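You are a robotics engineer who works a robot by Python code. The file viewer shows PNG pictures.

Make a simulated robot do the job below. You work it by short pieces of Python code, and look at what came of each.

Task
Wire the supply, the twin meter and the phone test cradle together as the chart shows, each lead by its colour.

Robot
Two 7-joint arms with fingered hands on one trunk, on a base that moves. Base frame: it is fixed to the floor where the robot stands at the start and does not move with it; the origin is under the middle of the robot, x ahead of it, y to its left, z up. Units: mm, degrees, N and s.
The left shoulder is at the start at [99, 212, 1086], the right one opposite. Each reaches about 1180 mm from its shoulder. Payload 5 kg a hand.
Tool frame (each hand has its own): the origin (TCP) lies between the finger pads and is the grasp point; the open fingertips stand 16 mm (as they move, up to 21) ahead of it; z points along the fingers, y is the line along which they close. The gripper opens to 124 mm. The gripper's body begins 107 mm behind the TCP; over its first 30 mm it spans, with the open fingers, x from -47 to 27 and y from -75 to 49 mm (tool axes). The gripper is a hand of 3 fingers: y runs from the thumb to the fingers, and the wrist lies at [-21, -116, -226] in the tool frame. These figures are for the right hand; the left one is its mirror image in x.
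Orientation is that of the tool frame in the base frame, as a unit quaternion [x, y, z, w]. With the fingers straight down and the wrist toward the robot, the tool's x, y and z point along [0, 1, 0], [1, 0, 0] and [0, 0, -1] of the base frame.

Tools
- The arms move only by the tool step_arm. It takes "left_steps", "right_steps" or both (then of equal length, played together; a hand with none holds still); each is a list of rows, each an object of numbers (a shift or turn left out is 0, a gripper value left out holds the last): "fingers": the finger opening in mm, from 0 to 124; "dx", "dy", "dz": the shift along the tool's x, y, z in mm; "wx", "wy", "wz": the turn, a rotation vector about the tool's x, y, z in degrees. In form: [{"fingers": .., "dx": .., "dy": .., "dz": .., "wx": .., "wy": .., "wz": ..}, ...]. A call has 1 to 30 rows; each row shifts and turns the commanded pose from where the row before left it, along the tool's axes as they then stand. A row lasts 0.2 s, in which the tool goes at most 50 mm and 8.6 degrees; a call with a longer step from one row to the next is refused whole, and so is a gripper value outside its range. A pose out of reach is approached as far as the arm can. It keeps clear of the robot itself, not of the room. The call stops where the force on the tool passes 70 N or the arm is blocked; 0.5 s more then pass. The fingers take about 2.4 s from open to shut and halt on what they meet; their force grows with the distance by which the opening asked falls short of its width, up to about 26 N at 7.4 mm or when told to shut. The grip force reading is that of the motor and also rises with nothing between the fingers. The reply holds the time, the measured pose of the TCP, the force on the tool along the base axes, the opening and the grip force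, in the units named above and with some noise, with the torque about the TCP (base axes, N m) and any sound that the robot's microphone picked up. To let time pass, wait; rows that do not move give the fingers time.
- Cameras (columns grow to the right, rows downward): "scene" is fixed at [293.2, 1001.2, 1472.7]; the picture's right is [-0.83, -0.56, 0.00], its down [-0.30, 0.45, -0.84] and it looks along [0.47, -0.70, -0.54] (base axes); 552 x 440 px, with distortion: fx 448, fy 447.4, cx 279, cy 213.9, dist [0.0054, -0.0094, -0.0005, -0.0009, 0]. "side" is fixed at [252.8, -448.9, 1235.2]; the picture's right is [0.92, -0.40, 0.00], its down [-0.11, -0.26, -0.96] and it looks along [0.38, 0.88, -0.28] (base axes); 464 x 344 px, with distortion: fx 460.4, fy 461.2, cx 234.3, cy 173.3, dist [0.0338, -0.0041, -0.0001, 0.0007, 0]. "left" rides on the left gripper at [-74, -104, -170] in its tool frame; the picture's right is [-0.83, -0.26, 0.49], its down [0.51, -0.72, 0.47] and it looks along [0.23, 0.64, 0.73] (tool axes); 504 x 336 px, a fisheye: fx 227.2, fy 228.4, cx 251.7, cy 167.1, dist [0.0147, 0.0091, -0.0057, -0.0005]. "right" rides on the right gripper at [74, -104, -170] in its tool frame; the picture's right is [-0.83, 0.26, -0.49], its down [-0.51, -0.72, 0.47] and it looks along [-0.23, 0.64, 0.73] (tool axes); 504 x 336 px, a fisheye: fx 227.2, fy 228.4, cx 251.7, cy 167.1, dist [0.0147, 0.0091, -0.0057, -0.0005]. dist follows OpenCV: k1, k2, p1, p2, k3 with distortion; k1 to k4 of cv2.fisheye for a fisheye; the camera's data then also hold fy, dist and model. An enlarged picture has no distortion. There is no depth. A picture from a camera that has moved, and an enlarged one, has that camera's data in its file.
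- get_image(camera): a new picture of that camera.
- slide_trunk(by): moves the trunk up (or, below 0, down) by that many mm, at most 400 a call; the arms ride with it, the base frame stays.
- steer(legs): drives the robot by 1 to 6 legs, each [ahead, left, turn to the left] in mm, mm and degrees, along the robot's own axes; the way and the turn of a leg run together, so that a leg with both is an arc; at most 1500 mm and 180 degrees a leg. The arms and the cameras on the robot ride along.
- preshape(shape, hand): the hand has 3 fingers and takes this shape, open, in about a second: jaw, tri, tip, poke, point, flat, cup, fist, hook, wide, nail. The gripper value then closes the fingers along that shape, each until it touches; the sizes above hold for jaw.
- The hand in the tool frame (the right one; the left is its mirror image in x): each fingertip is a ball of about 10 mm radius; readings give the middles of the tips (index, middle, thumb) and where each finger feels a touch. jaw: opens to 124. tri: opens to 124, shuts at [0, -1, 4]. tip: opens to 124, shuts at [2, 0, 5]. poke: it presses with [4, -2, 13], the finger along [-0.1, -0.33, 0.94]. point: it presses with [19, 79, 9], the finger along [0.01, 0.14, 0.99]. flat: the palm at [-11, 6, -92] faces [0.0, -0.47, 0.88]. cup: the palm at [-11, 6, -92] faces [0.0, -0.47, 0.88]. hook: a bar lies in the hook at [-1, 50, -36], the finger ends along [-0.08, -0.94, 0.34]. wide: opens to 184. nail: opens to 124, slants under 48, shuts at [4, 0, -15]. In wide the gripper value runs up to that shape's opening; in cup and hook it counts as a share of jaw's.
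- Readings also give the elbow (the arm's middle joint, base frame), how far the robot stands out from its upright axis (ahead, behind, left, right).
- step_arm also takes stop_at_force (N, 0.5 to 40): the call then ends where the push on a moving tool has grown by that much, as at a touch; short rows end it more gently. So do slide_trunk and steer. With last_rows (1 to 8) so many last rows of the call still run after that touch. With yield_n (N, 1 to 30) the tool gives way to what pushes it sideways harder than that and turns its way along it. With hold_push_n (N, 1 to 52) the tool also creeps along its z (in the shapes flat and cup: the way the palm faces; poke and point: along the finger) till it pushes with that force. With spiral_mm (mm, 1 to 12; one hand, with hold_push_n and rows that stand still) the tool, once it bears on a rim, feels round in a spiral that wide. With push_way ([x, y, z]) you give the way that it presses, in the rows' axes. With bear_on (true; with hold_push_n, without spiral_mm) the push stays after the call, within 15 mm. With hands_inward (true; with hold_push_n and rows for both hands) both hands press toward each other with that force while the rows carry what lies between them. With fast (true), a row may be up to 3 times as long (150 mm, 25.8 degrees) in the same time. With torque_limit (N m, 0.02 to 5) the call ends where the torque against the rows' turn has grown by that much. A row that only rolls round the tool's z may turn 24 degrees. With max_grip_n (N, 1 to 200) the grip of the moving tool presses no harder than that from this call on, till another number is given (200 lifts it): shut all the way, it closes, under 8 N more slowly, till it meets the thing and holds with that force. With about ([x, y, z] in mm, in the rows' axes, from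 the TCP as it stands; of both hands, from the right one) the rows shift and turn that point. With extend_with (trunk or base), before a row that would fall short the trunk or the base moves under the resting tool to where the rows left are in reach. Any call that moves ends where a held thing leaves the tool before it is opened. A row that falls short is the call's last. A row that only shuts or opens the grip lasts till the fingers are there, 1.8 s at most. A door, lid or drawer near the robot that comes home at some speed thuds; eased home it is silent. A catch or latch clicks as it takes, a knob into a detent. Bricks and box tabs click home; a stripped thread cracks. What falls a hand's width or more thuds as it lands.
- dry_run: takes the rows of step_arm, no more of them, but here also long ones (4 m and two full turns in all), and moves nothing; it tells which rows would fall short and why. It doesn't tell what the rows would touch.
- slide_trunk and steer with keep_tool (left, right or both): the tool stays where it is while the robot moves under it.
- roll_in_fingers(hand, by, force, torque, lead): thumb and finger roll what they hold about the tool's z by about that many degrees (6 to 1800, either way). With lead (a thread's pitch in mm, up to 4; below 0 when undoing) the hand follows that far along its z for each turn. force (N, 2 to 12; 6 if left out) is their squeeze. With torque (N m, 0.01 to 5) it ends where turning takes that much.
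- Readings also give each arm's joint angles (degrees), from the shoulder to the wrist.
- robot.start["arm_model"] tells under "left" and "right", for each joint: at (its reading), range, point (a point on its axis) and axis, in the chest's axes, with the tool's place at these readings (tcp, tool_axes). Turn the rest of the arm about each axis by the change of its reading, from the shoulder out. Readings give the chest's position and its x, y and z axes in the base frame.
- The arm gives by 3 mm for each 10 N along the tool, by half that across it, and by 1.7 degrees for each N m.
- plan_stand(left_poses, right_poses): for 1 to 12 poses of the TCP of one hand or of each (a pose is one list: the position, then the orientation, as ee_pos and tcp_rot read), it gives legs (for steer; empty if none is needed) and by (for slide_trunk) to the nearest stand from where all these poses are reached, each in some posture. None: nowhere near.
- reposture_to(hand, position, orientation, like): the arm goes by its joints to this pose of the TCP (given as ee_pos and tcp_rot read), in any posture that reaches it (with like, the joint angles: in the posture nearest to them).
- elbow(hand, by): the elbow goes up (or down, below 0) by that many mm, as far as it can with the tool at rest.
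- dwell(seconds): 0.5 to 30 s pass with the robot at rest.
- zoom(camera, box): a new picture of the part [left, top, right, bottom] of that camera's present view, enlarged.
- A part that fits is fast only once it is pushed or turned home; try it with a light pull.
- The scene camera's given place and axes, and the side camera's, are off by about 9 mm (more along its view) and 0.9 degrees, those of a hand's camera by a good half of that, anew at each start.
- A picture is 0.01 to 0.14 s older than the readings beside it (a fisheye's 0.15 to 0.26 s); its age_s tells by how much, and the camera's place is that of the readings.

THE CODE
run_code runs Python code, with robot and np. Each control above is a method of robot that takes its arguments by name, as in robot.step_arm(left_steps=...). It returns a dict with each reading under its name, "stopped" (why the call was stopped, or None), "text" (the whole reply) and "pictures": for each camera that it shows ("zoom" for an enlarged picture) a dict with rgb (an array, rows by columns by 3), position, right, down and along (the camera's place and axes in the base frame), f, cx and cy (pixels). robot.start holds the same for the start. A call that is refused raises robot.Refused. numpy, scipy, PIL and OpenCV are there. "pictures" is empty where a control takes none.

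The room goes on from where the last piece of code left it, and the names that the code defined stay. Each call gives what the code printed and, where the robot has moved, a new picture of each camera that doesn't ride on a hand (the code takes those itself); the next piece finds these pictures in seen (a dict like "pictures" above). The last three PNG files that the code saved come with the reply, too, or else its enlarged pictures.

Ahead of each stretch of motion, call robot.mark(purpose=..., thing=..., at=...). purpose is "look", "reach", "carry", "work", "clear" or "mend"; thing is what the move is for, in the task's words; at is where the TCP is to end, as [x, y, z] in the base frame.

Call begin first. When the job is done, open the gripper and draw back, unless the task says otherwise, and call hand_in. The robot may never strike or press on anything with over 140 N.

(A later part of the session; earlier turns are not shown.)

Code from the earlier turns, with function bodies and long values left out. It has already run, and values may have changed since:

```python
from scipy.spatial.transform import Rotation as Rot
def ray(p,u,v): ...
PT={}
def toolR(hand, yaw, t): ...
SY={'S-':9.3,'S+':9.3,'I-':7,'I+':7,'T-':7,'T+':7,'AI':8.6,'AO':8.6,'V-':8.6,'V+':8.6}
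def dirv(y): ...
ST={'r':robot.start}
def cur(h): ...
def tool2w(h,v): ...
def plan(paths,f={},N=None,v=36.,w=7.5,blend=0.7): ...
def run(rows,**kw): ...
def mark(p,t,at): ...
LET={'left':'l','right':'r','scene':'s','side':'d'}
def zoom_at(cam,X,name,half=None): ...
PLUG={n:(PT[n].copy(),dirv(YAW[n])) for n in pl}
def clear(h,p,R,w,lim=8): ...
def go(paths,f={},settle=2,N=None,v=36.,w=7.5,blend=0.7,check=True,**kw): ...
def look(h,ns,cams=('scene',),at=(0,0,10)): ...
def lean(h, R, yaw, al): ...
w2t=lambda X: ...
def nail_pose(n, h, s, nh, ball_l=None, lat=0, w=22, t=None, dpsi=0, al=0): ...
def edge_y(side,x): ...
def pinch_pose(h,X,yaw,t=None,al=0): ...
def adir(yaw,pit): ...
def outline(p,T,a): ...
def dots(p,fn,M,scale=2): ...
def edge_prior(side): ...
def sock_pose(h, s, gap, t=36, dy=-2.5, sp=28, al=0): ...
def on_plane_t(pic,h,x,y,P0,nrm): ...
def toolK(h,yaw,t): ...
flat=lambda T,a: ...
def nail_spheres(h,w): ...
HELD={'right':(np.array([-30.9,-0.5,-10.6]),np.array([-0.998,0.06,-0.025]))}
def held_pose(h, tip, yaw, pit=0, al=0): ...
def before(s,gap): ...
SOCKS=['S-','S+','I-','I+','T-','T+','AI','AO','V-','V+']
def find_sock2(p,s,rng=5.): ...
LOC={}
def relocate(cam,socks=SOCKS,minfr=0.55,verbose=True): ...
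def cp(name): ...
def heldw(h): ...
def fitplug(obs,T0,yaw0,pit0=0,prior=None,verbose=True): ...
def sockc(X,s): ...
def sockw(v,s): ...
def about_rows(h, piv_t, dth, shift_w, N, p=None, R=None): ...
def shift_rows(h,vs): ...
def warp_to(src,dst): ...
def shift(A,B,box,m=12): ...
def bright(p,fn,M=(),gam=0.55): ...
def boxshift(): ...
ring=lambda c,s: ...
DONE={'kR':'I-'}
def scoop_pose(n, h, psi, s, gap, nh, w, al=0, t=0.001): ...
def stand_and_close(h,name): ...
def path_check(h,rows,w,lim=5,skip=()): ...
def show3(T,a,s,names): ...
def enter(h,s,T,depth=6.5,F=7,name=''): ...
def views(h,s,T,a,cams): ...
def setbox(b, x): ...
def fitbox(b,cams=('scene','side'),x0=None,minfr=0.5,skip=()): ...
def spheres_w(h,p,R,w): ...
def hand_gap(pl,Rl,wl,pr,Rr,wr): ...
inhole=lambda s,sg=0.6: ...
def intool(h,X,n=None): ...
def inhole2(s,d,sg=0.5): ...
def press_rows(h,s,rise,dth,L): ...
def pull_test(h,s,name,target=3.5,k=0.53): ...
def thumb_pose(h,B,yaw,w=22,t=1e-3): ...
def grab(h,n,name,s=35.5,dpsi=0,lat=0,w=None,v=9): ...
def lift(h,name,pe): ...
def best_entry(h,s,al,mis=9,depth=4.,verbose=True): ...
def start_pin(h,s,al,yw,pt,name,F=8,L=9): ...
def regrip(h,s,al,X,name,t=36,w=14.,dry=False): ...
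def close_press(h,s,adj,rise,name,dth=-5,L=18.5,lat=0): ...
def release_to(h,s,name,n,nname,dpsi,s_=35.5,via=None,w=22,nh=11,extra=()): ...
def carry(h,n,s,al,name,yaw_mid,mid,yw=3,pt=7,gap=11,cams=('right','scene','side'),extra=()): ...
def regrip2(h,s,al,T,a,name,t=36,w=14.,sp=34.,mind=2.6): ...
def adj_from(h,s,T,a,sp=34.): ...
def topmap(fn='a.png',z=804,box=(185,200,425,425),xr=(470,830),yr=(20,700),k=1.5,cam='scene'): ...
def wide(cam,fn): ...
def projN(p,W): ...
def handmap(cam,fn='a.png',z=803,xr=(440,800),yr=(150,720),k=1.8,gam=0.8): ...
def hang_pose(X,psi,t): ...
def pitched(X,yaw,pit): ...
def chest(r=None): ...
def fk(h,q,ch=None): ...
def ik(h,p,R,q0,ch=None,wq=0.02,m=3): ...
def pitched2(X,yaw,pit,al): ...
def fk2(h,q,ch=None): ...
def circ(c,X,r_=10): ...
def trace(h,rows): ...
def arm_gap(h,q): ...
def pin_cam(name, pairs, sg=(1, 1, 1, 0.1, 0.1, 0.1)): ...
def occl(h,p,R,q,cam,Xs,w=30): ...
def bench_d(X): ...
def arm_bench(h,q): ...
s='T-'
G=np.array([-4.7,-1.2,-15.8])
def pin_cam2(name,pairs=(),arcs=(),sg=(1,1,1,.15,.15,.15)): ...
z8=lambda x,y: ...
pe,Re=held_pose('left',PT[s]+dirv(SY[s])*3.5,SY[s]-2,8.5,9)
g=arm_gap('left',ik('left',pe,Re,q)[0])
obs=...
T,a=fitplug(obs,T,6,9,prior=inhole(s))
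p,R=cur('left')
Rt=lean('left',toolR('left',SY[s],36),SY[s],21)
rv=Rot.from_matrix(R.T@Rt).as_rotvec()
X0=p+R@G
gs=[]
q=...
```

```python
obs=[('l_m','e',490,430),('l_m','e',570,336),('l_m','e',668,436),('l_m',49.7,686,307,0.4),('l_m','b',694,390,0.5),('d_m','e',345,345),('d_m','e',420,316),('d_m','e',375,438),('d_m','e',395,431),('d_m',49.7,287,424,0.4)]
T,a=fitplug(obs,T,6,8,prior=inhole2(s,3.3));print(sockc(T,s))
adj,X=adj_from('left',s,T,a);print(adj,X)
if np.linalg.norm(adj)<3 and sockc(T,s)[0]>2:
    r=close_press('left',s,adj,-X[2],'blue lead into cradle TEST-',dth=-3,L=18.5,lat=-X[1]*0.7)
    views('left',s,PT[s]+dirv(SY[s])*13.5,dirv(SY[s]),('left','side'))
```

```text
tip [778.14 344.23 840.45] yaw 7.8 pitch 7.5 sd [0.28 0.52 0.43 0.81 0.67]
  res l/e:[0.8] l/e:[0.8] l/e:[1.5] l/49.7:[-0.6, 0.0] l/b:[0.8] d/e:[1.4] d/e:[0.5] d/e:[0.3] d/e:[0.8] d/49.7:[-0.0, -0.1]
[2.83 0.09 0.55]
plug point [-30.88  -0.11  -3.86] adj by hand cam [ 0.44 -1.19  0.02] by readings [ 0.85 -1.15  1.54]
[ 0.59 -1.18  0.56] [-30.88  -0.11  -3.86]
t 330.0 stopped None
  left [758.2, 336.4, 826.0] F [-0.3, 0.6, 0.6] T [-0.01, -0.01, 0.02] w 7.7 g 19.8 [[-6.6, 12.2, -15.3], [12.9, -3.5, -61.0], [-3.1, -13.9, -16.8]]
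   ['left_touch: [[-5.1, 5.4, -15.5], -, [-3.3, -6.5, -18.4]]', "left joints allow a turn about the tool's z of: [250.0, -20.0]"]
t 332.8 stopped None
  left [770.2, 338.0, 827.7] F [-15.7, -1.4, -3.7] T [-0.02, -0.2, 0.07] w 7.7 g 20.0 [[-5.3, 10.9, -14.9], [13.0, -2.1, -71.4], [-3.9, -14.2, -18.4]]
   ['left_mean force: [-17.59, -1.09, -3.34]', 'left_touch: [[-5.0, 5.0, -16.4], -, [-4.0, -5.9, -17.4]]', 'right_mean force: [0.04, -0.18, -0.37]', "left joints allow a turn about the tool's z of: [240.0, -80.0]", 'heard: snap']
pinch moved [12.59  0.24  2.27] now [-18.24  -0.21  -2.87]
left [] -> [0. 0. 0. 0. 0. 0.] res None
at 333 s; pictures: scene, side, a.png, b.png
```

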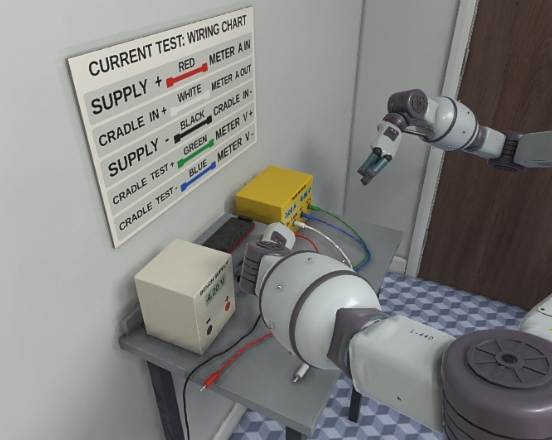

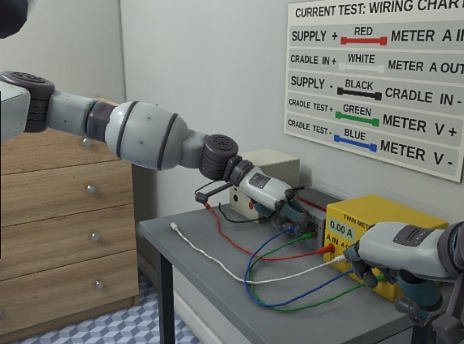

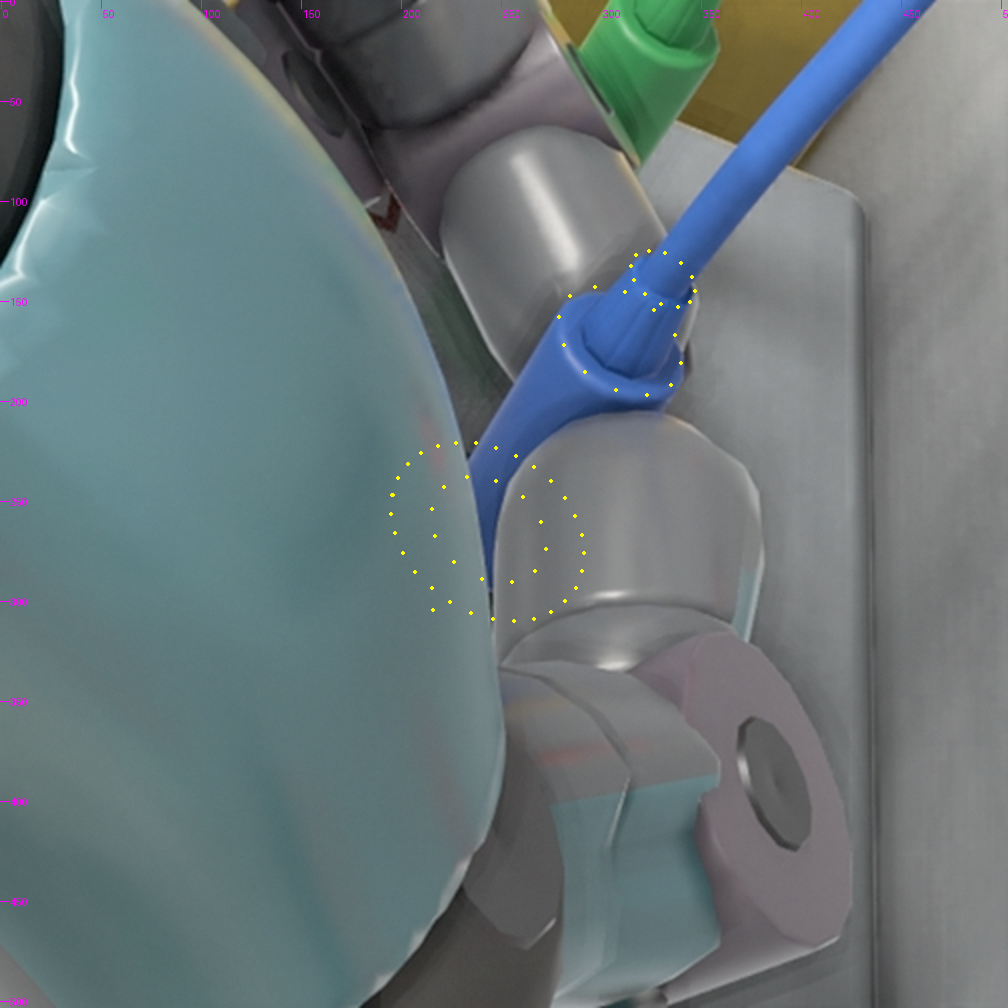

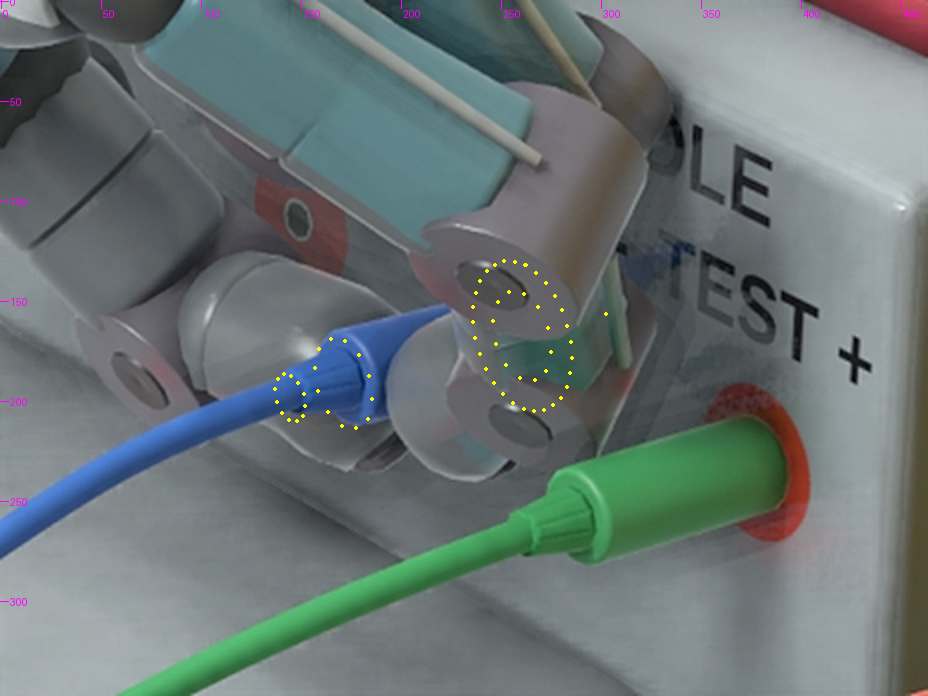

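```python
r=pull_test('left',s,'blue lead in cradle TEST-',4.3,0.53)
LOC.clear();p=zoom_at('scene',[545,530,806],'s_t',46);bright(p,'b.png',(),0.8);p=zoom_at('side',[545,530,806],'d_t',39);bright(p,'c.png',(),0.8);handmap('left','a.png')
```

```text
t 334.4 stopped None
  left [767.2, 337.9, 828.5] F [3.6, 3.4, -1.8] T [-0.09, 0.08, -0.02] w 5.1 g 20.4 [[-6.3, 11.8, -13.6], [13.0, -2.1, -71.4], [-2.5, -13.8, -17.4]]
   ['left_mean force: [5.36, 2.47, -2.6]', 'left_touch: [[-4.7, 6.0, -16.5], -, [-1.3, -5.5, -16.6]]', 'right_mean force: [0.18, 0.33, 0.16]', "left joints allow a turn about the tool's z of: [250.0, -80.0]"]
pull 5.6362853853050945 moved [-2.99  0.29  0.8 ]
at 334 s; pictures: scene, side, b.png, c.png, a.png
```

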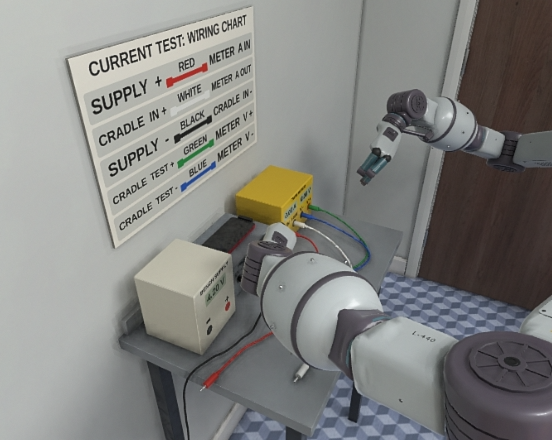

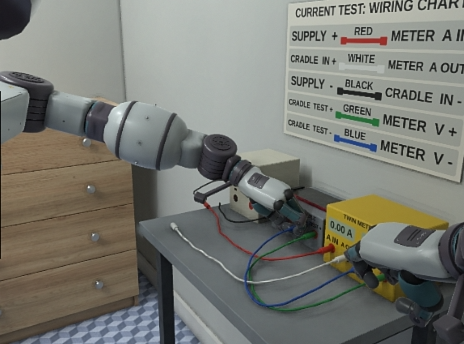

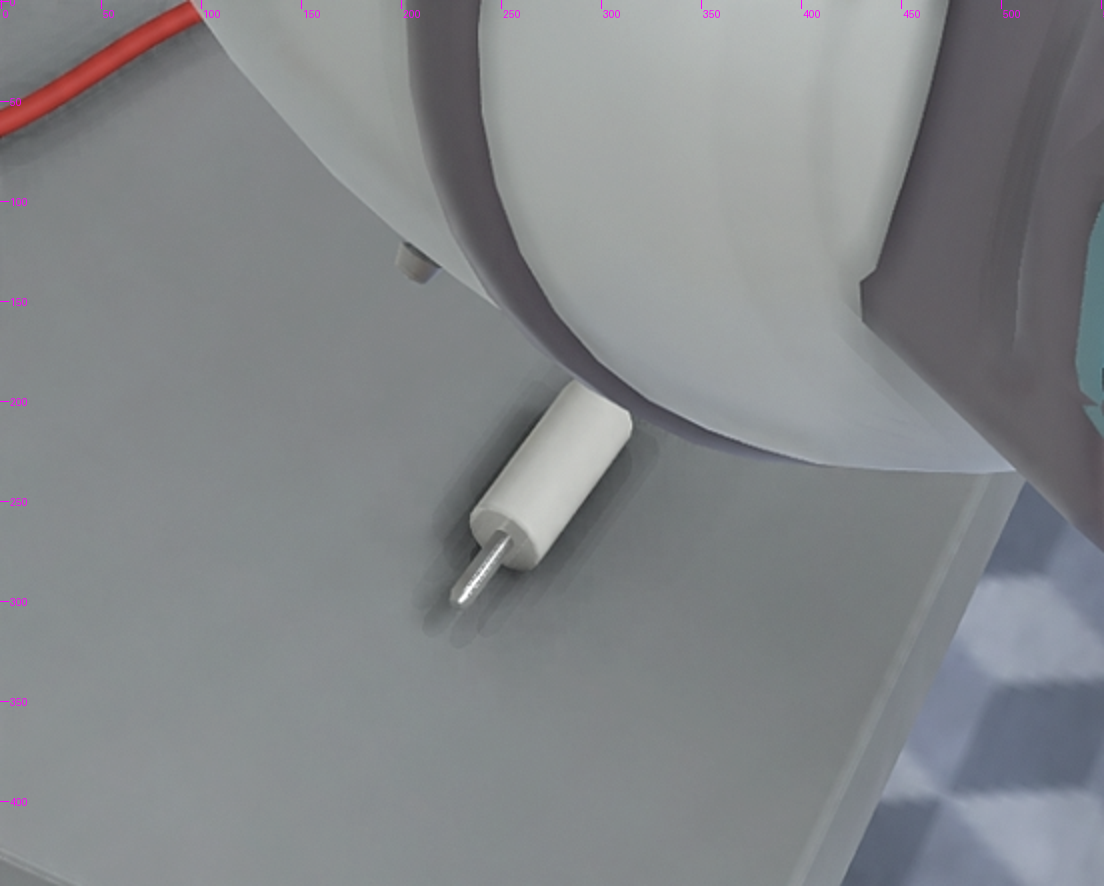

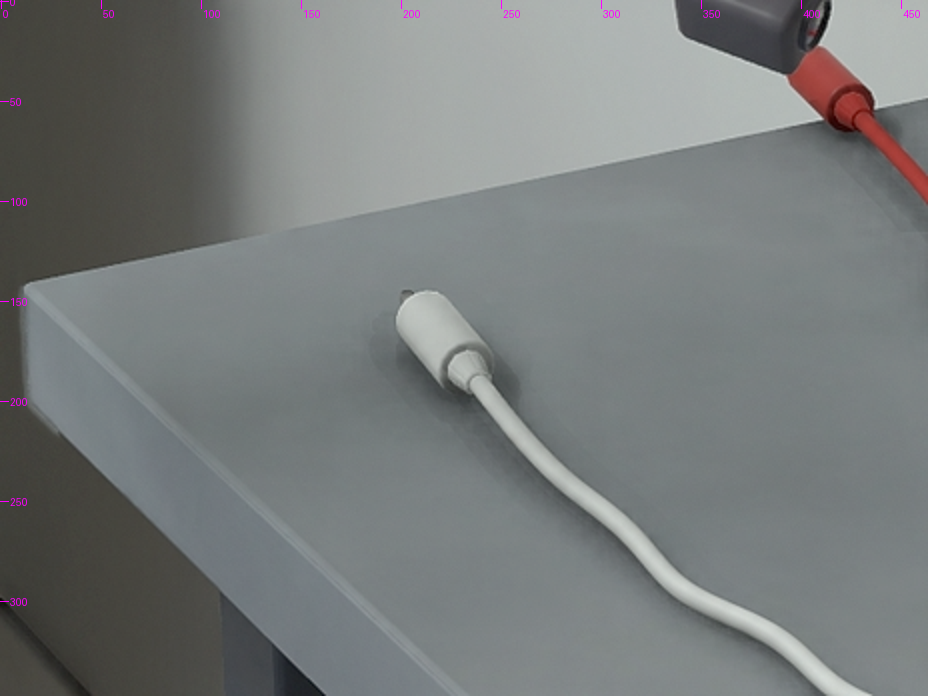

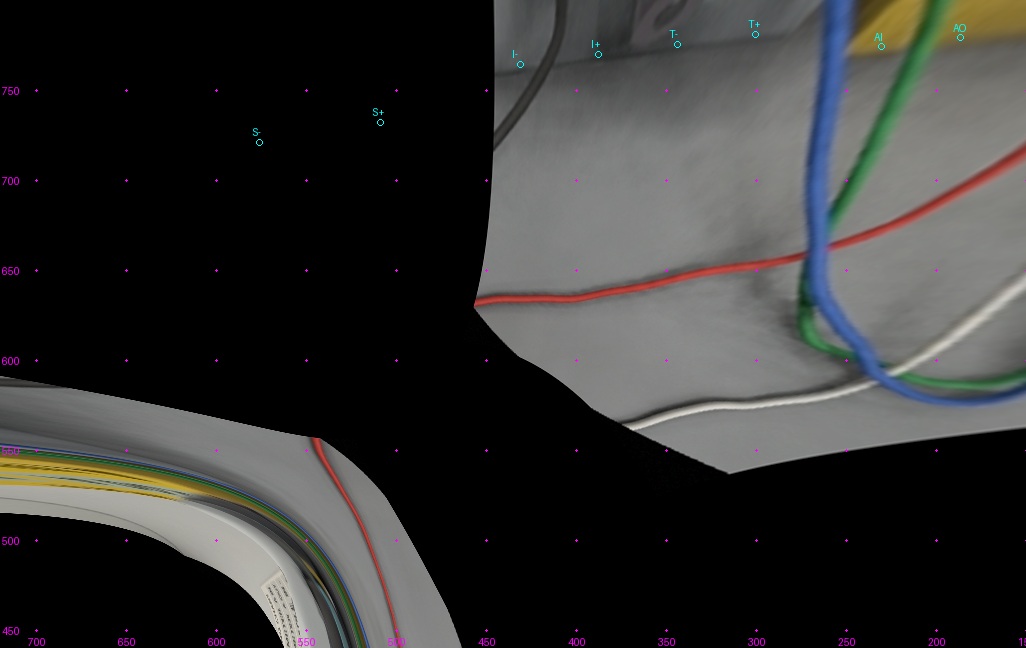

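```python
DONE['bL']='T-';PLUG['bL']=(PT['T-']+dirv(SY['T-'])*13.5,dirv(SY['T-']))
obs=[('s_t',0,458,604,0.4),('s_t',13.5,505,539,0.4),('s_t','e',500,475),('s_t','e',555,398),('s_t','e',565,525),('s_t','e',620,448),('d_t',49.7,480,385,0.5),('d_t','e',465,315),('d_t','e',418,357)]
PLUG['wL']=fitplug(obs,np.array([542,563,806.]),89,prior=flat)
h='left';s='T-';p0,R0=cur(h);mark('clear','blue lead, left plug',p0+sockw([-14,8,22],s))
r=run({'left_steps':[dict(shift_rows(h,[sockw([2.0,0.8,0.5],s)])[0],fingers=15.0),{'dx':0.0},{'dx':0.0}]})
p0,R0=cur(h);ph,Rh=nail_pose('wL',h,38,11,w=20,dpsi=-1);rv=Rot.from_matrix(R0.T@Rh).as_rotvec();Rm=R0@Rot.from_rotvec(rv*0.45).as_matrix()
wps=[(p0+sockw([-15,8,20],s),R0,10),(np.array([650,425,868.]),Rm,32),(ph+[6,-8,26],Rh,30),(ph,Rh,12)]
rows=plan({h:wps});path_check(h,rows,15,2);q=np.array(ST['r']['left_joint angles']);gs=[]
for p,R in trace(h,rows): q,e=ik(h,p,R,q);gs.append(min(arm_gap(h,q)[0],arm_bench(h,q)))
print(len(gs),min(gs))
mark('reach','white lead, left plug',ph)
r=go({h:wps},f={h:{4:20}},settle=3)
if r:
    relocate('left',socks=[x for x in SOCKS if x not in DONE.values()])
    look('left',['wL'],('side','scene'),at=(0,0,5));print(r['left_joint angles'],r['left_elbow'],ph)
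```

```text
tip [542.22 561.67 805.72] yaw 90.7 pitch -0.0 sd [0.31 0.36 0.29 0.61 0.51]
  res s/0:[-0.6, 0.0] s/13.5:[-0.3, -0.4] s/e:[0.7] s/e:[1.3] s/e:[1.3] s/e:[1.4] d/49.7:[0.6, 0.1] d/e:[3.2] d/e:[1.1]
t 335.5 stopped None
  left [767.3, 339.4, 831.0] F [-0.1, -0.4, -0.6] T [0.0, 0.04, 0.01] w 14.2 g 0.1 [[-6.5, 16.1, -15.2], [13.0, -2.1, -71.4], [-2.0, -19.4, -15.7]]
   ['left_mean force: [0.12, 0.03, -1.44]', 'right_mean force: [-0.08, 0.19, -0.24]', "left joints allow a turn about the tool's z of: [250.0, -80.0]"]
  row 0 [765. 340. 834.] [(1.1, 'ib', 'bL'), (1.4, 'tb', 'bL')]
18 34.5
t 339.8 stopped None
  left [542.6, 527.1, 807.7] F [-0.9, 0.4, 0.5] T [-0.03, -0.02, 0.0] w 19.7 g 0.1 [[-5.3, 20.2, -15.2], [13.0, -4.0, -57.2], [-3.5, -21.5, -16.9]]
   ['left_mean force: [-0.13, 0.29, -0.03]', 'right_mean force: [0.07, -0.56, 0.41]', "left joints allow a turn about the tool's z of: [200.0, -130.0]"]
left [('S+', [1.0, -0.3], np.float64(1.0)), ('I+', [1.0, -0.3], np.float64(1.0))] -> [ 0.25 -0.37 -0.04  0.08  0.05  0.05] res 0.1
[-21.6, 71.3, 56.6, 127.1, 66.6, -59.9, 23.9] [0.8, 678.0, 1010.3] [542.68 527.98 808.9 ]
at 340 s; pictures: scene, side, a.png, b.png, c.png
```

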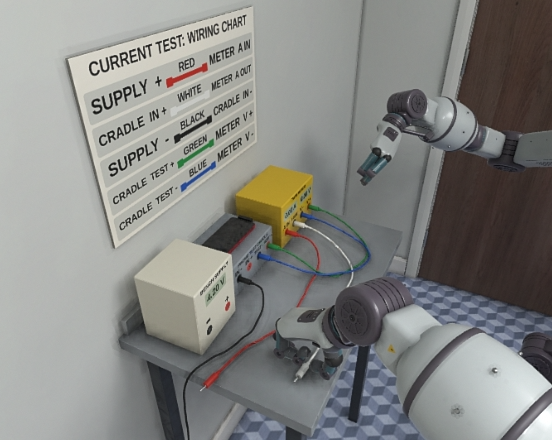

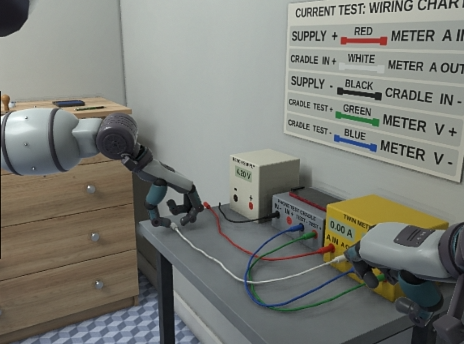

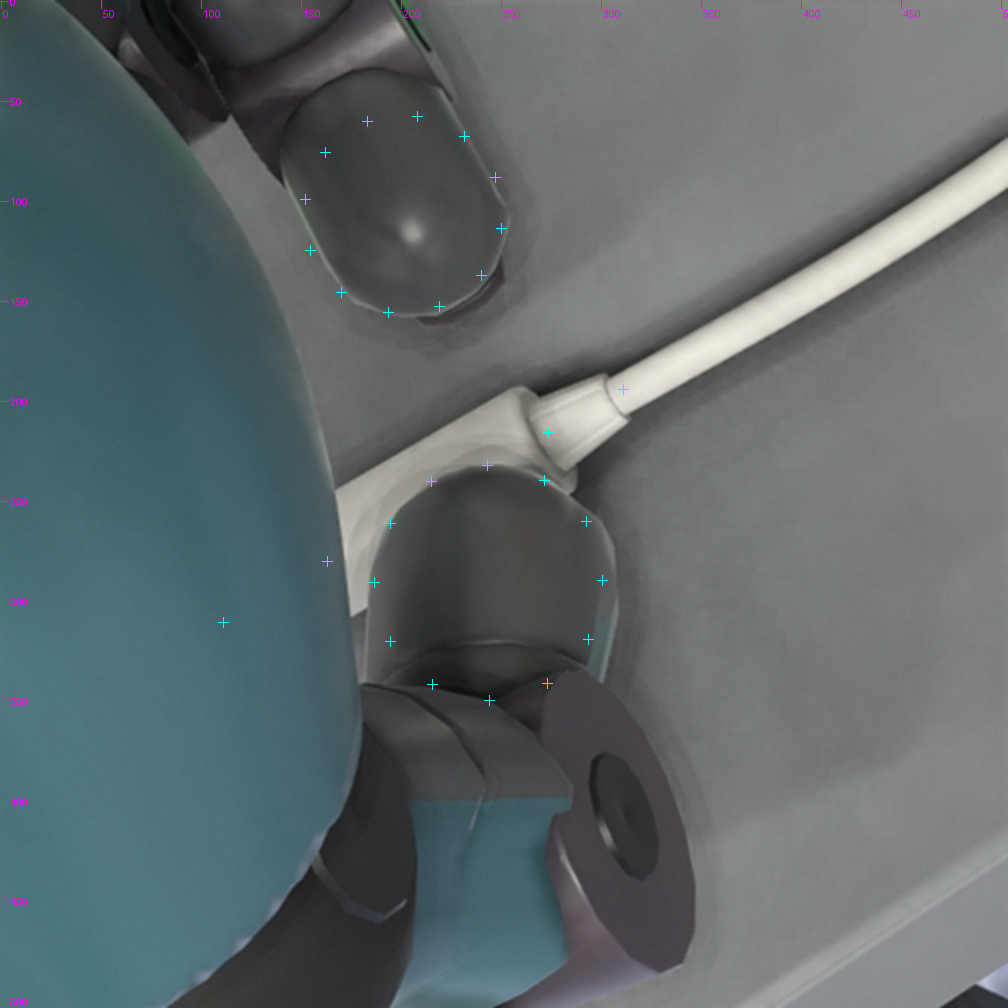

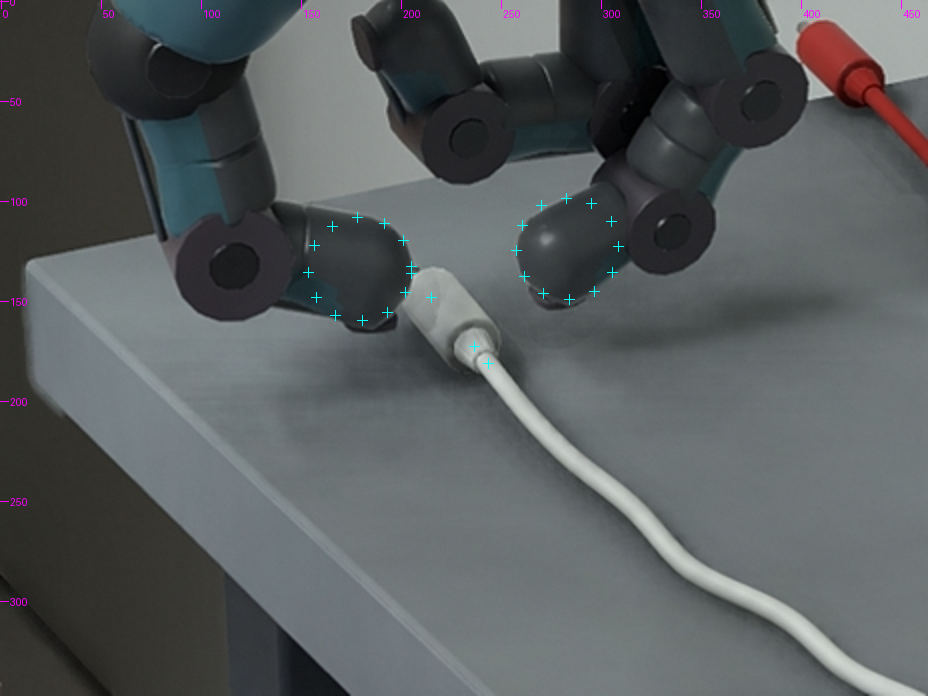

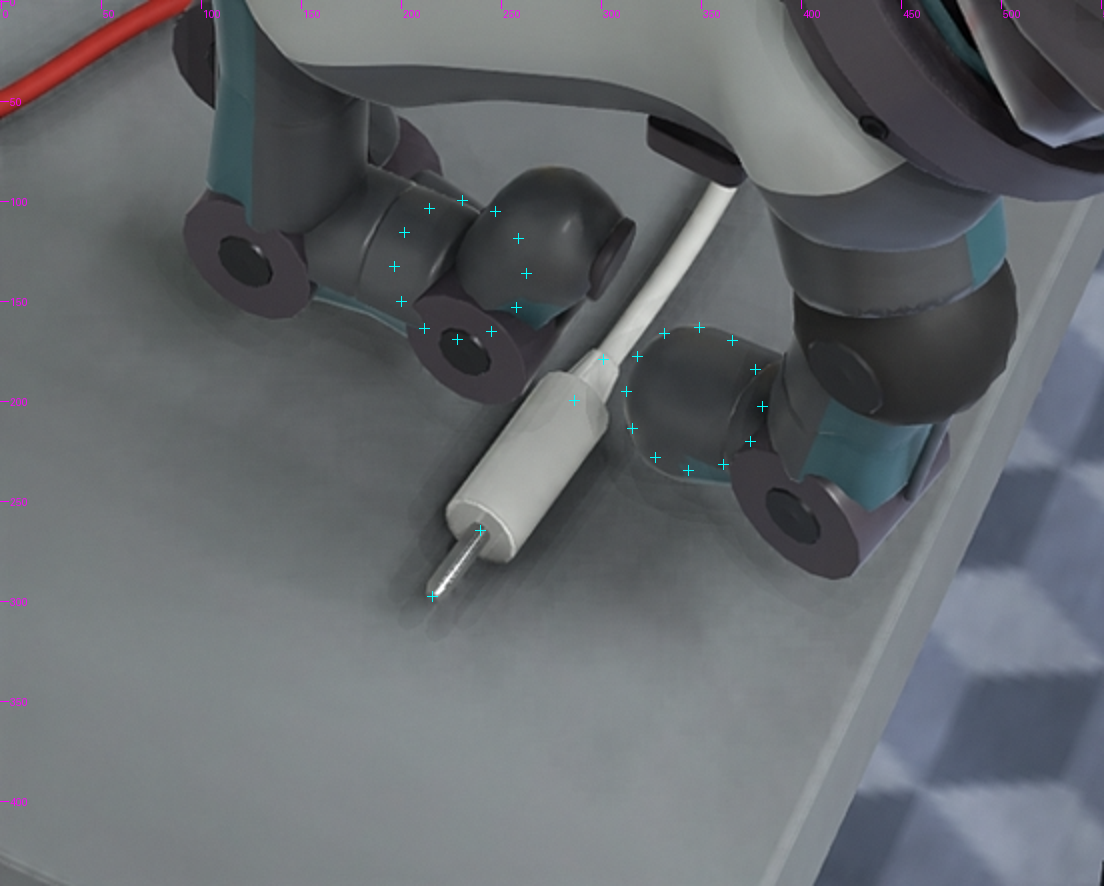

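```python
r=grab('left','wL','white lead, left plug',37.0,-1,0.3)
print(r.get('left_touch'))
s='I+';HELD['left']=(np.array([33.2,1.5,-11.5]),np.array([1,0.05,-0.04]))
pe,Re=held_pose('left',before(s,14),SY[s],6,-7)
ok=lift('left','white lead, left plug',pe);print(ok,ST['r'].get('left_touch'))
relocate('left',socks=[x for x in SOCKS if x not in DONE.values()])
look('left',[],('side','scene'),at=(0,-3,-15))
```

```text
t 340.7 stopped None
  left [543.1, 529.6, 797.7] F [0.8, 0.2, -0.1] T [-0.03, 0.03, -0.01] w 19.7 g 0.0 [[-5.3, 20.2, -15.2], [13.0, -4.0, -57.2], [-3.5, -21.5, -16.9]]
   ["left joints allow a turn about the tool's z of: [200.0, -130.0]"]
t 342.0 stopped None
  left [543.1, 529.3, 794.9] F [-1.2, -0.2, 2.8] T [0.0, -0.05, -0.04] w 20.1 g 0.0 [[-5.3, 20.2, -15.2], [12.7, -5.3, -56.1], [-3.5, -21.5, -16.9]]
   ['left_mean force: [0.29, -0.06, 1.24]', 'left_touch: [[-10.5, 13.6, -5.3], -, -]', 'right_mean force: [0.08, 0.09, 0.02]', "left joints allow a turn about the tool's z of: [200.0, -130.0]"]
  stand z 794.9
t 343.7 stopped None
  left [542.9, 529.0, 794.5] F [-0.6, 0.2, 1.2] T [-0.04, -0.01, 0.0] w 6.8 g 4.8 [[-6.2, 11.3, -14.6], [13.1, -4.8, -65.7], [-3.3, -15.7, -17.4]]
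   ['left_mean force: [-0.01, 0.41, 2.21]', 'left_touch: [[-7.1, 6.3, -11.2], -, [-2.3, -7.7, -13.0]]', 'right_mean force: [0.07, -0.25, 0.15]', "left joints allow a turn about the tool's z of: [200.0, -130.0]"]
[[-7.1, 6.3, -11.2], None, [-2.3, -7.7, -13.0]]
t 344.7 stopped None
  left [542.3, 530.2, 816.2] F [-0.1, -1.0, -0.7] T [-0.03, -0.03, 0.02] w 6.5 g 5.2 [[-6.2, 11.3, -14.6], [13.2, -3.3, -67.7], [-3.3, -14.6, -16.8]]
   ['left_touch: [[-6.0, 3.7, -13.1], -, [-3.2, -7.6, -13.4]]', "left joints allow a turn about the tool's z of: [200.0, -130.0]"]
True [[-6.0, 3.7, -13.1], None, [-3.2, -7.6, -13.4]]
left [('S+', [2.5, 5.0], np.float64(1.0)), ('I+', [2.8, 4.8], np.float64(1.0))] -> [ 1.93  0.06  1.48 -0.22  0.43  0.05] res 0.6
at 345 s; pictures: scene, side, a.png, b.png, c.png
```

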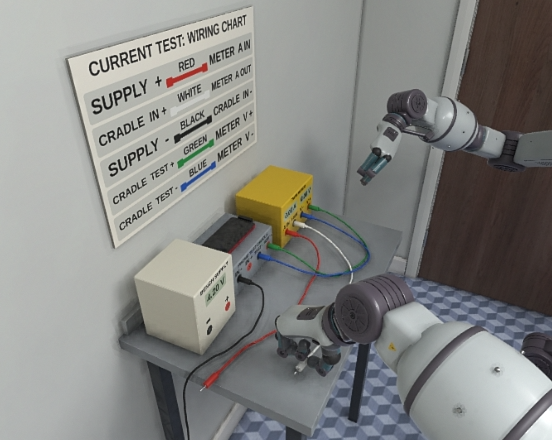

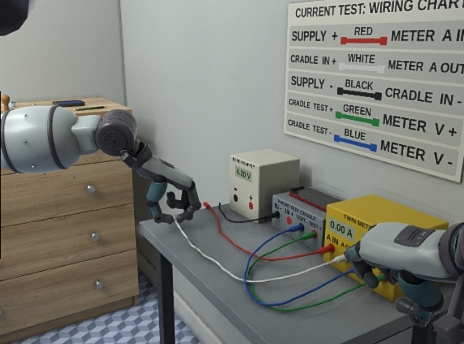

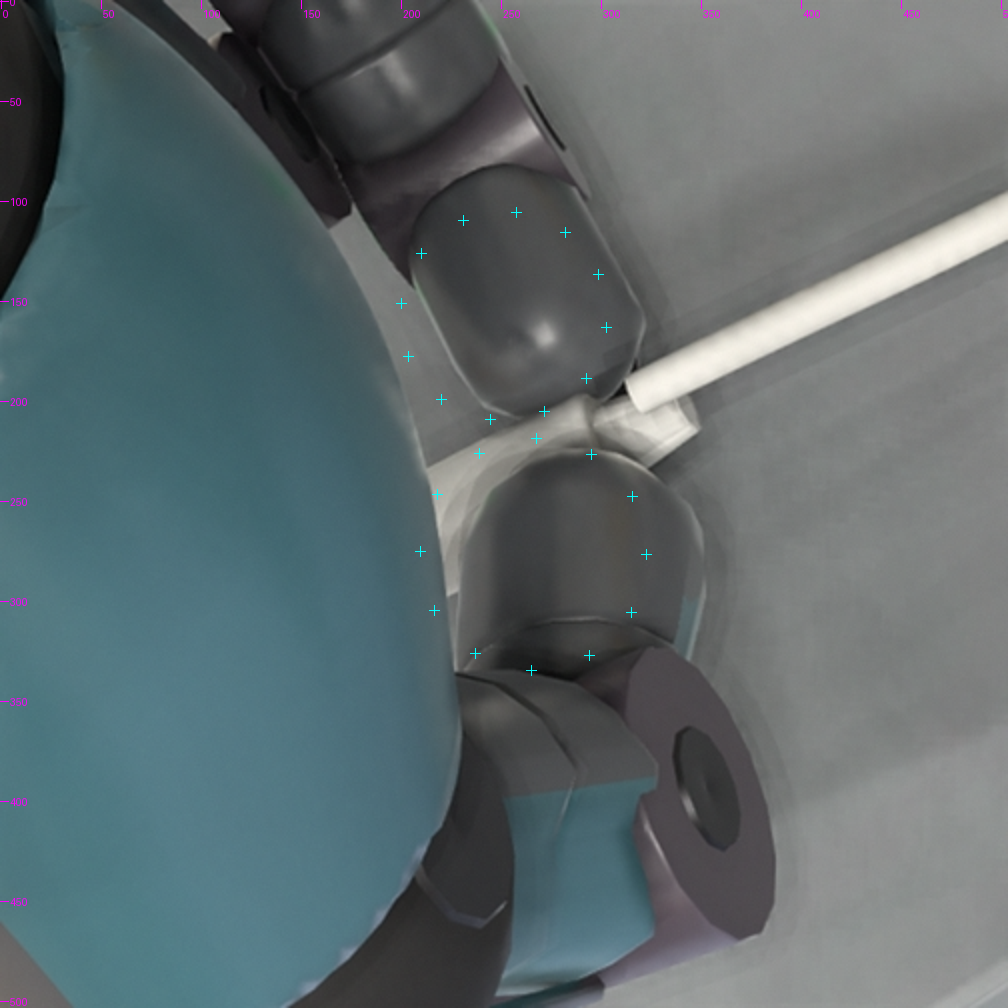

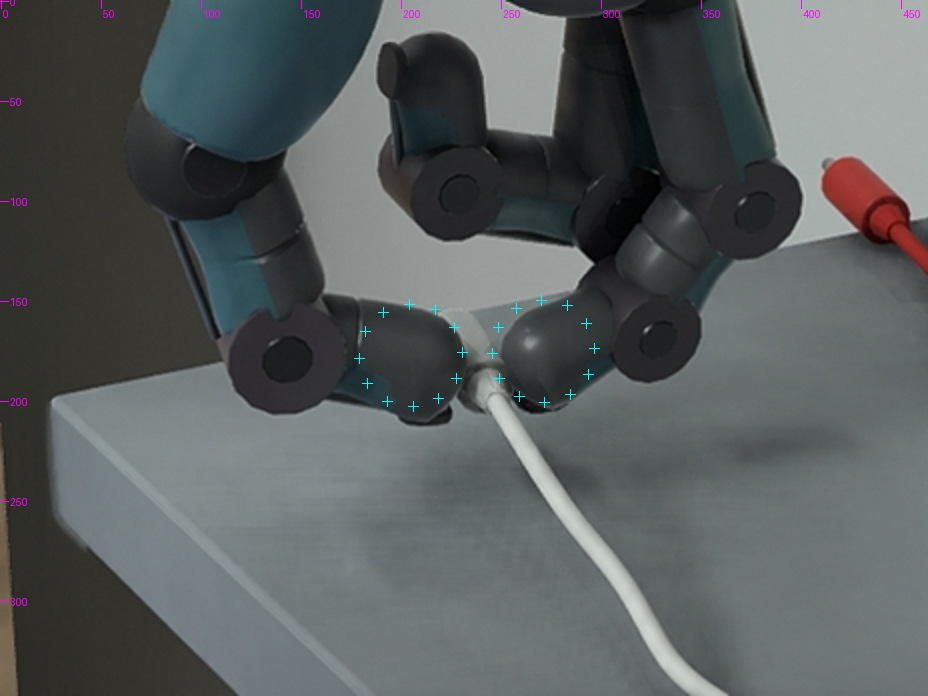

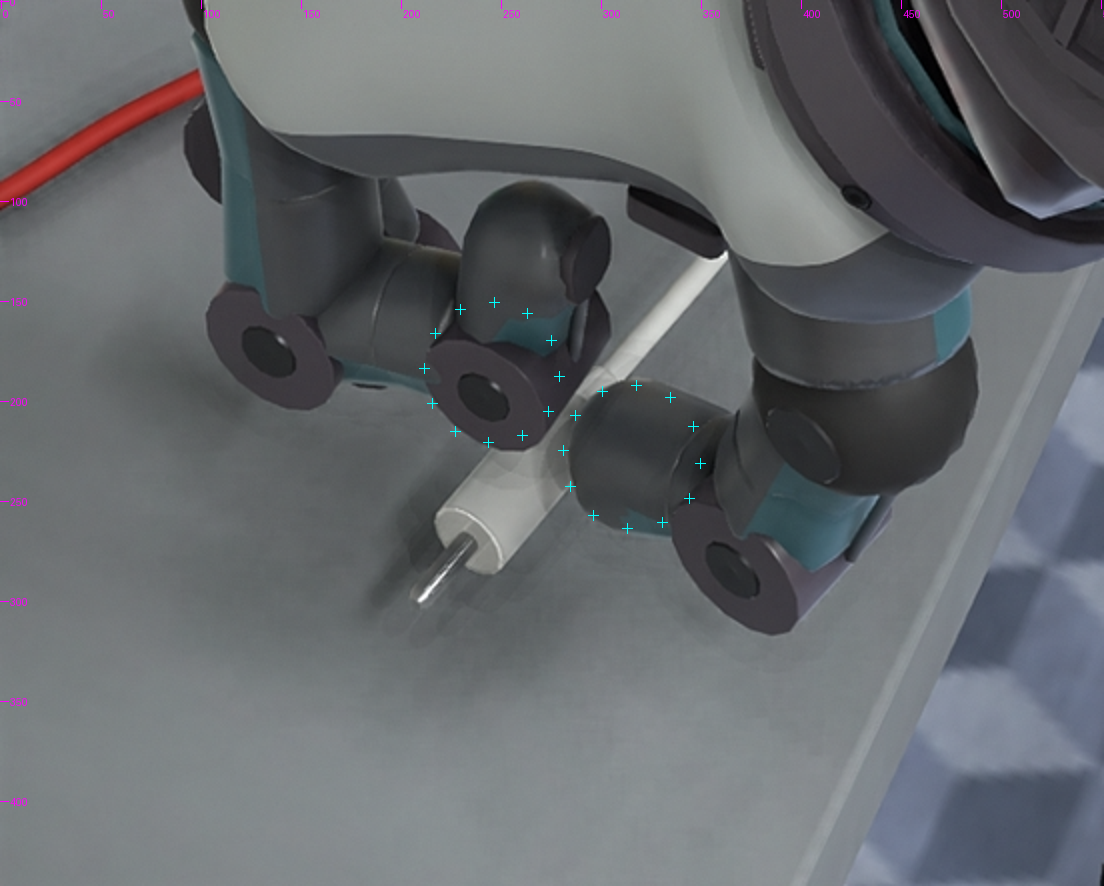

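```python
r=run({'left_steps':[{'fingers':0.0},{'dx':0.0},{'dx':0.0}]},max_grip_n=12)
relocate('left',socks=[x for x in SOCKS if x not in DONE.values()])
X=tool2w('left',(0,-3,-15))
for cam,fn,hf in (('left','a.png',50),('side','b.png',28),('scene','c.png',40)):
    q=zoom_at(cam,X,LET[cam]+'_t',hf);bright(q,fn,(),0.6)
print(ST['r']['left_fingertips'],cur('left'))
```

```text
t 345.5 stopped None
  left [542.5, 529.6, 815.1] F [-0.2, -0.2, -0.8] T [0.03, 0.03, 0.03] w 5.2 g 12.1 [[-5.6, 11.3, -14.9], [12.4, -2.3, -70.2], [-3.0, -13.9, -17.1]]
   ['left_mean force: [0.12, 0.09, 0.02]', 'left_touch: [[-4.5, 3.6, -10.9], -, [-3.5, -7.6, -13.1]]', 'right_mean force: [0.02, 0.13, -0.06]', "left joints allow a turn about the tool's z of: [200.0, -130.0]"]
left [('S+', [1.7, -0.1], np.float64(1.0)), ('I+', [1.8, -0.0], np.float64(1.0))] -> [ 0.48 -0.44 -0.09  0.1   0.1   0.09] res 0.1
[[-5.6, 11.3, -14.9], [12.4, -2.3, -70.2], [-3.0, -13.9, -17.1]] (array([542.5, 529.6, 815.1]), array([[ 0.01,  1.  ,  0.  ],
       [ 1.  , -0.01,  0.  ],
       [ 0.  ,  0.  , -1.  ]]))
at 346 s; pictures: scene, side, a.png, b.png, c.png
```

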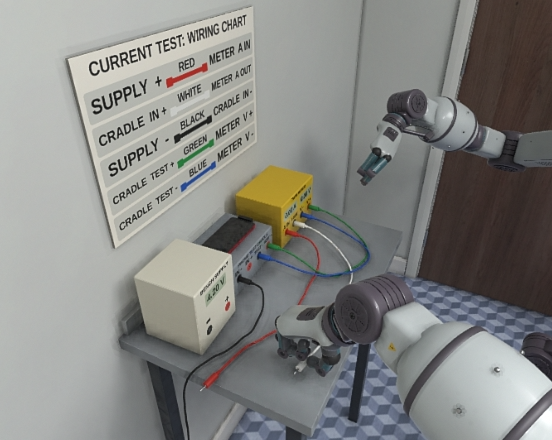

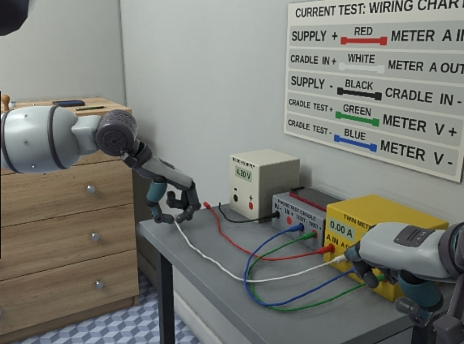

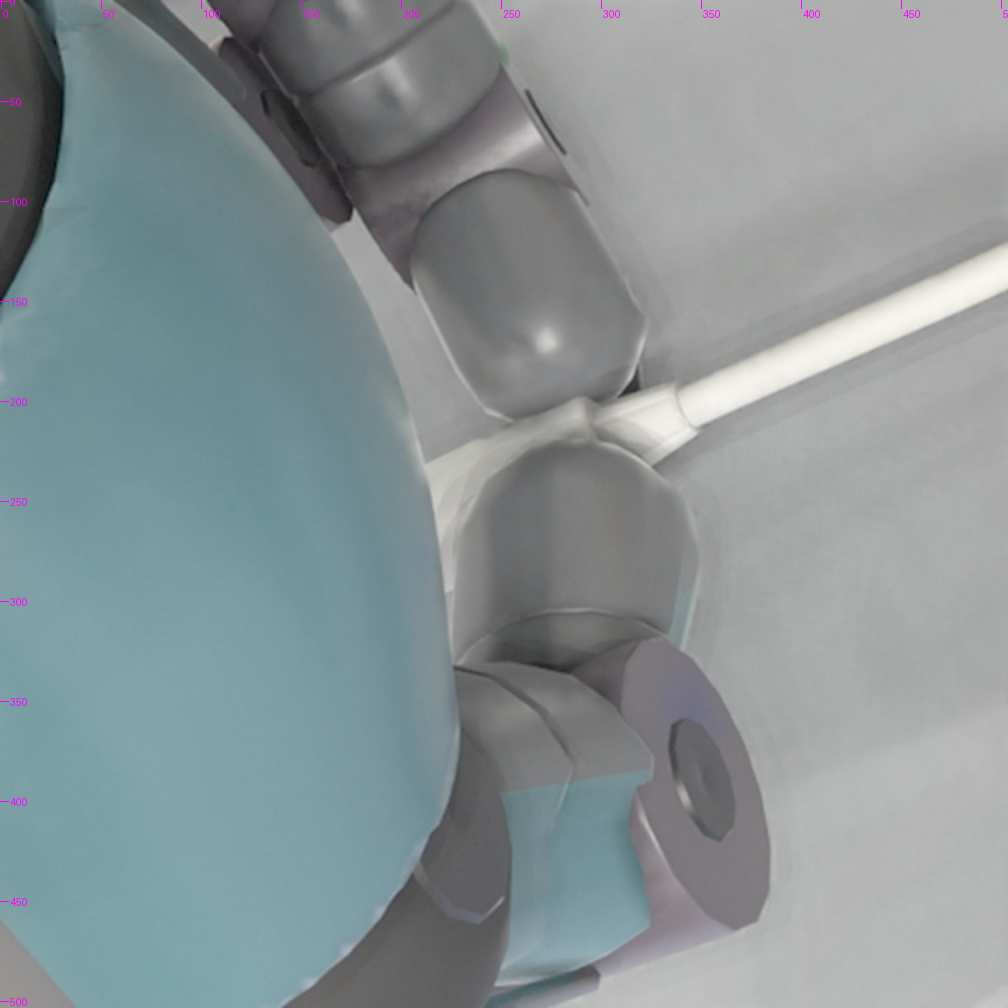

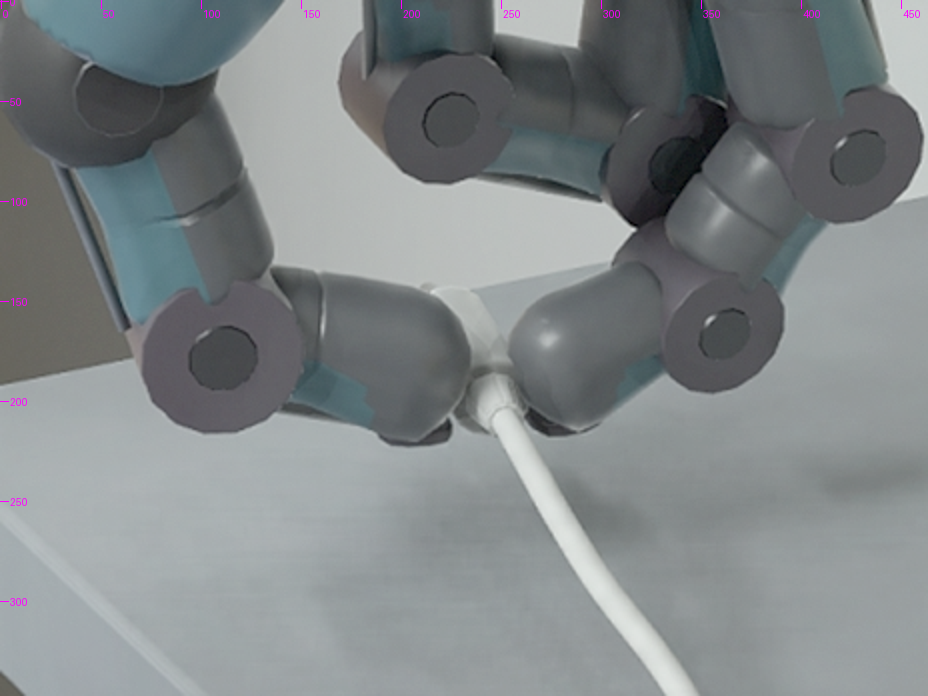

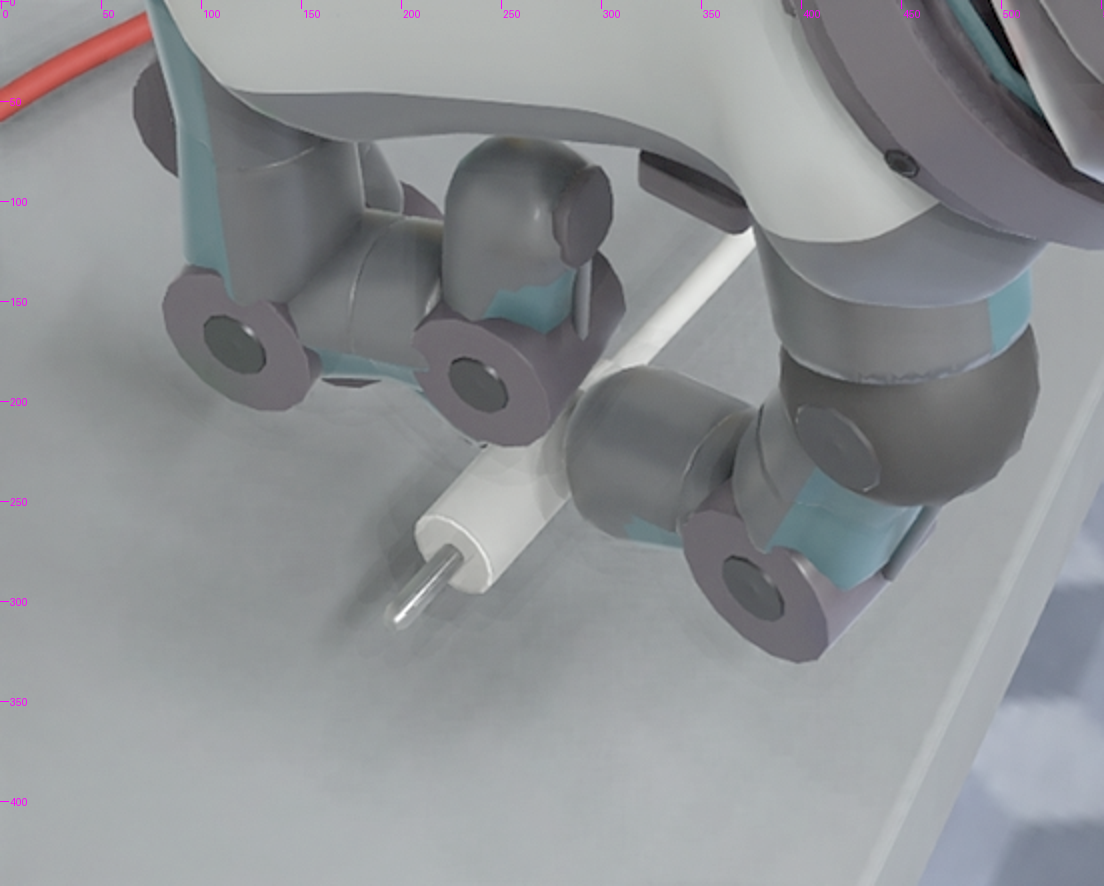

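```python
obs=[('s_t',0,395,626,0.35),('s_t',13.5,453,554,0.35),('s_t','e',440,495),('s_t','e',475,455),('s_t','e',515,561),('s_t','e',555,513),('d_t',49.7,509,417,0.35),('l_t',49.7,686,407,0.35),('l_t','e',440,456),('l_t','e',560,407),('d_t','e',490,315,0.4)]
T0,a0=heldw('left');T,a=fitplug(obs,T0,87,2);p,R=cur('left');HELD['left']=(R.T@(T-p),R.T@a);print(HELD['left'])
def tri(obs):
    A=np.zeros((3,3));b=np.zeros(3)
    for n,x,y in obs:
        o,d=ray(cp(n),x/2-.5,y/2-.5);M=np.eye(3)-np.outer(d,d);A+=M;b+=M@o
    X=np.linalg.solve(A,b);return X,[round(np.linalg.norm(np.cross(X-ray(cp(n),x/2-.5,y/2-.5)[0],ray(cp(n),x/2-.5,y/2-.5)[1])),2) for n,x,y in obs]
def front(Xr,n,x,y):
    o,d=ray(cp(n),x/2-.5,y/2-.5);A=np.c_[R[:,0],-d];t=np.linalg.lstsq(A,o-Xr,rcond=None)[0];return round(t[0],1),(R.T@(o+d*t[1]-Xr-R[:,0]*t[0])).round(1)
Xt,e=tri([('l_t',702,778),('d_t',223,357)]);print('thumb IP rear',R.T@(Xt-p),e,front(Xt,'s_t',753,588))
Xi,e=tri([('l_t',547,121),('d_t',725,334)]);print('index DIP rear',R.T@(Xi-p),e)
Xm,e=tri([('l_t',290,130),('d_t',677,166)]);print('middle PIP rear',R.T@(Xm-p),e,front(Xm,'s_t',234,344))
for nm,(x,y),x0 in (('mdip rear',(451,119),2.5),('ipip rear',(858,157),-17.5)):
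    o,d=ray(cp('d_t'),x/2-.5,y/2-.5);o_,d_=R.T@(o-p),R.T@d;X=o_+d_*(x0-o_[0])/d_[0];print(nm,X)
    if nm[0]=='m': print(front(p+R@X,'s_t',478,384))
sc=np.linalg.norm(Xt-cp('d_t')['position'])/cp('d_t')['f']/2;print('radii',np.array([163,122,130,130])*sc/2)
```

```text
tip [542.64 563.03 828.42] yaw 87.6 pitch 3.6 sd [0.4  0.38 0.81 0.72 1.27]
  res s/0:[-0.7, -0.8] s/13.5:[0.2, 0.3] s/e:[1.8] s/e:[2.0] s/e:[1.7] s/e:[1.2] d/49.7:[-1.0, 0.8] l/49.7:[0.1, -0.6] l/e:[0.7] l/e:[-2.1] d/e:[0.6]
(array([ 33.43,  -0.1 , -13.32]), array([ 1.  ,  0.04, -0.06]))
thumb IP rear [-11.79 -41.1  -24.32] [np.float64(0.09), np.float64(0.09)] (np.float64(23.7), array([ 0. ,  2.5, -0.9]))
index DIP rear [-14.9   31.12 -17.41] [np.float64(0.05), np.float64(0.05)]
middle PIP rear [  3.64  30.58 -36.64] [np.float64(0.08), np.float64(0.08)] (np.float64(20.9), array([-0. , -0.7,  0.3]))
mdip rear [  2.5   -3.06 -49.12]
(np.float64(18.9), array([ 0. , -0.8,  0.3]))
ipip rear [-17.5   50.74 -42.27]
radii [11.54  8.64  9.21  9.21]
at 346 s; pictures: none, as the robot has not moved
```

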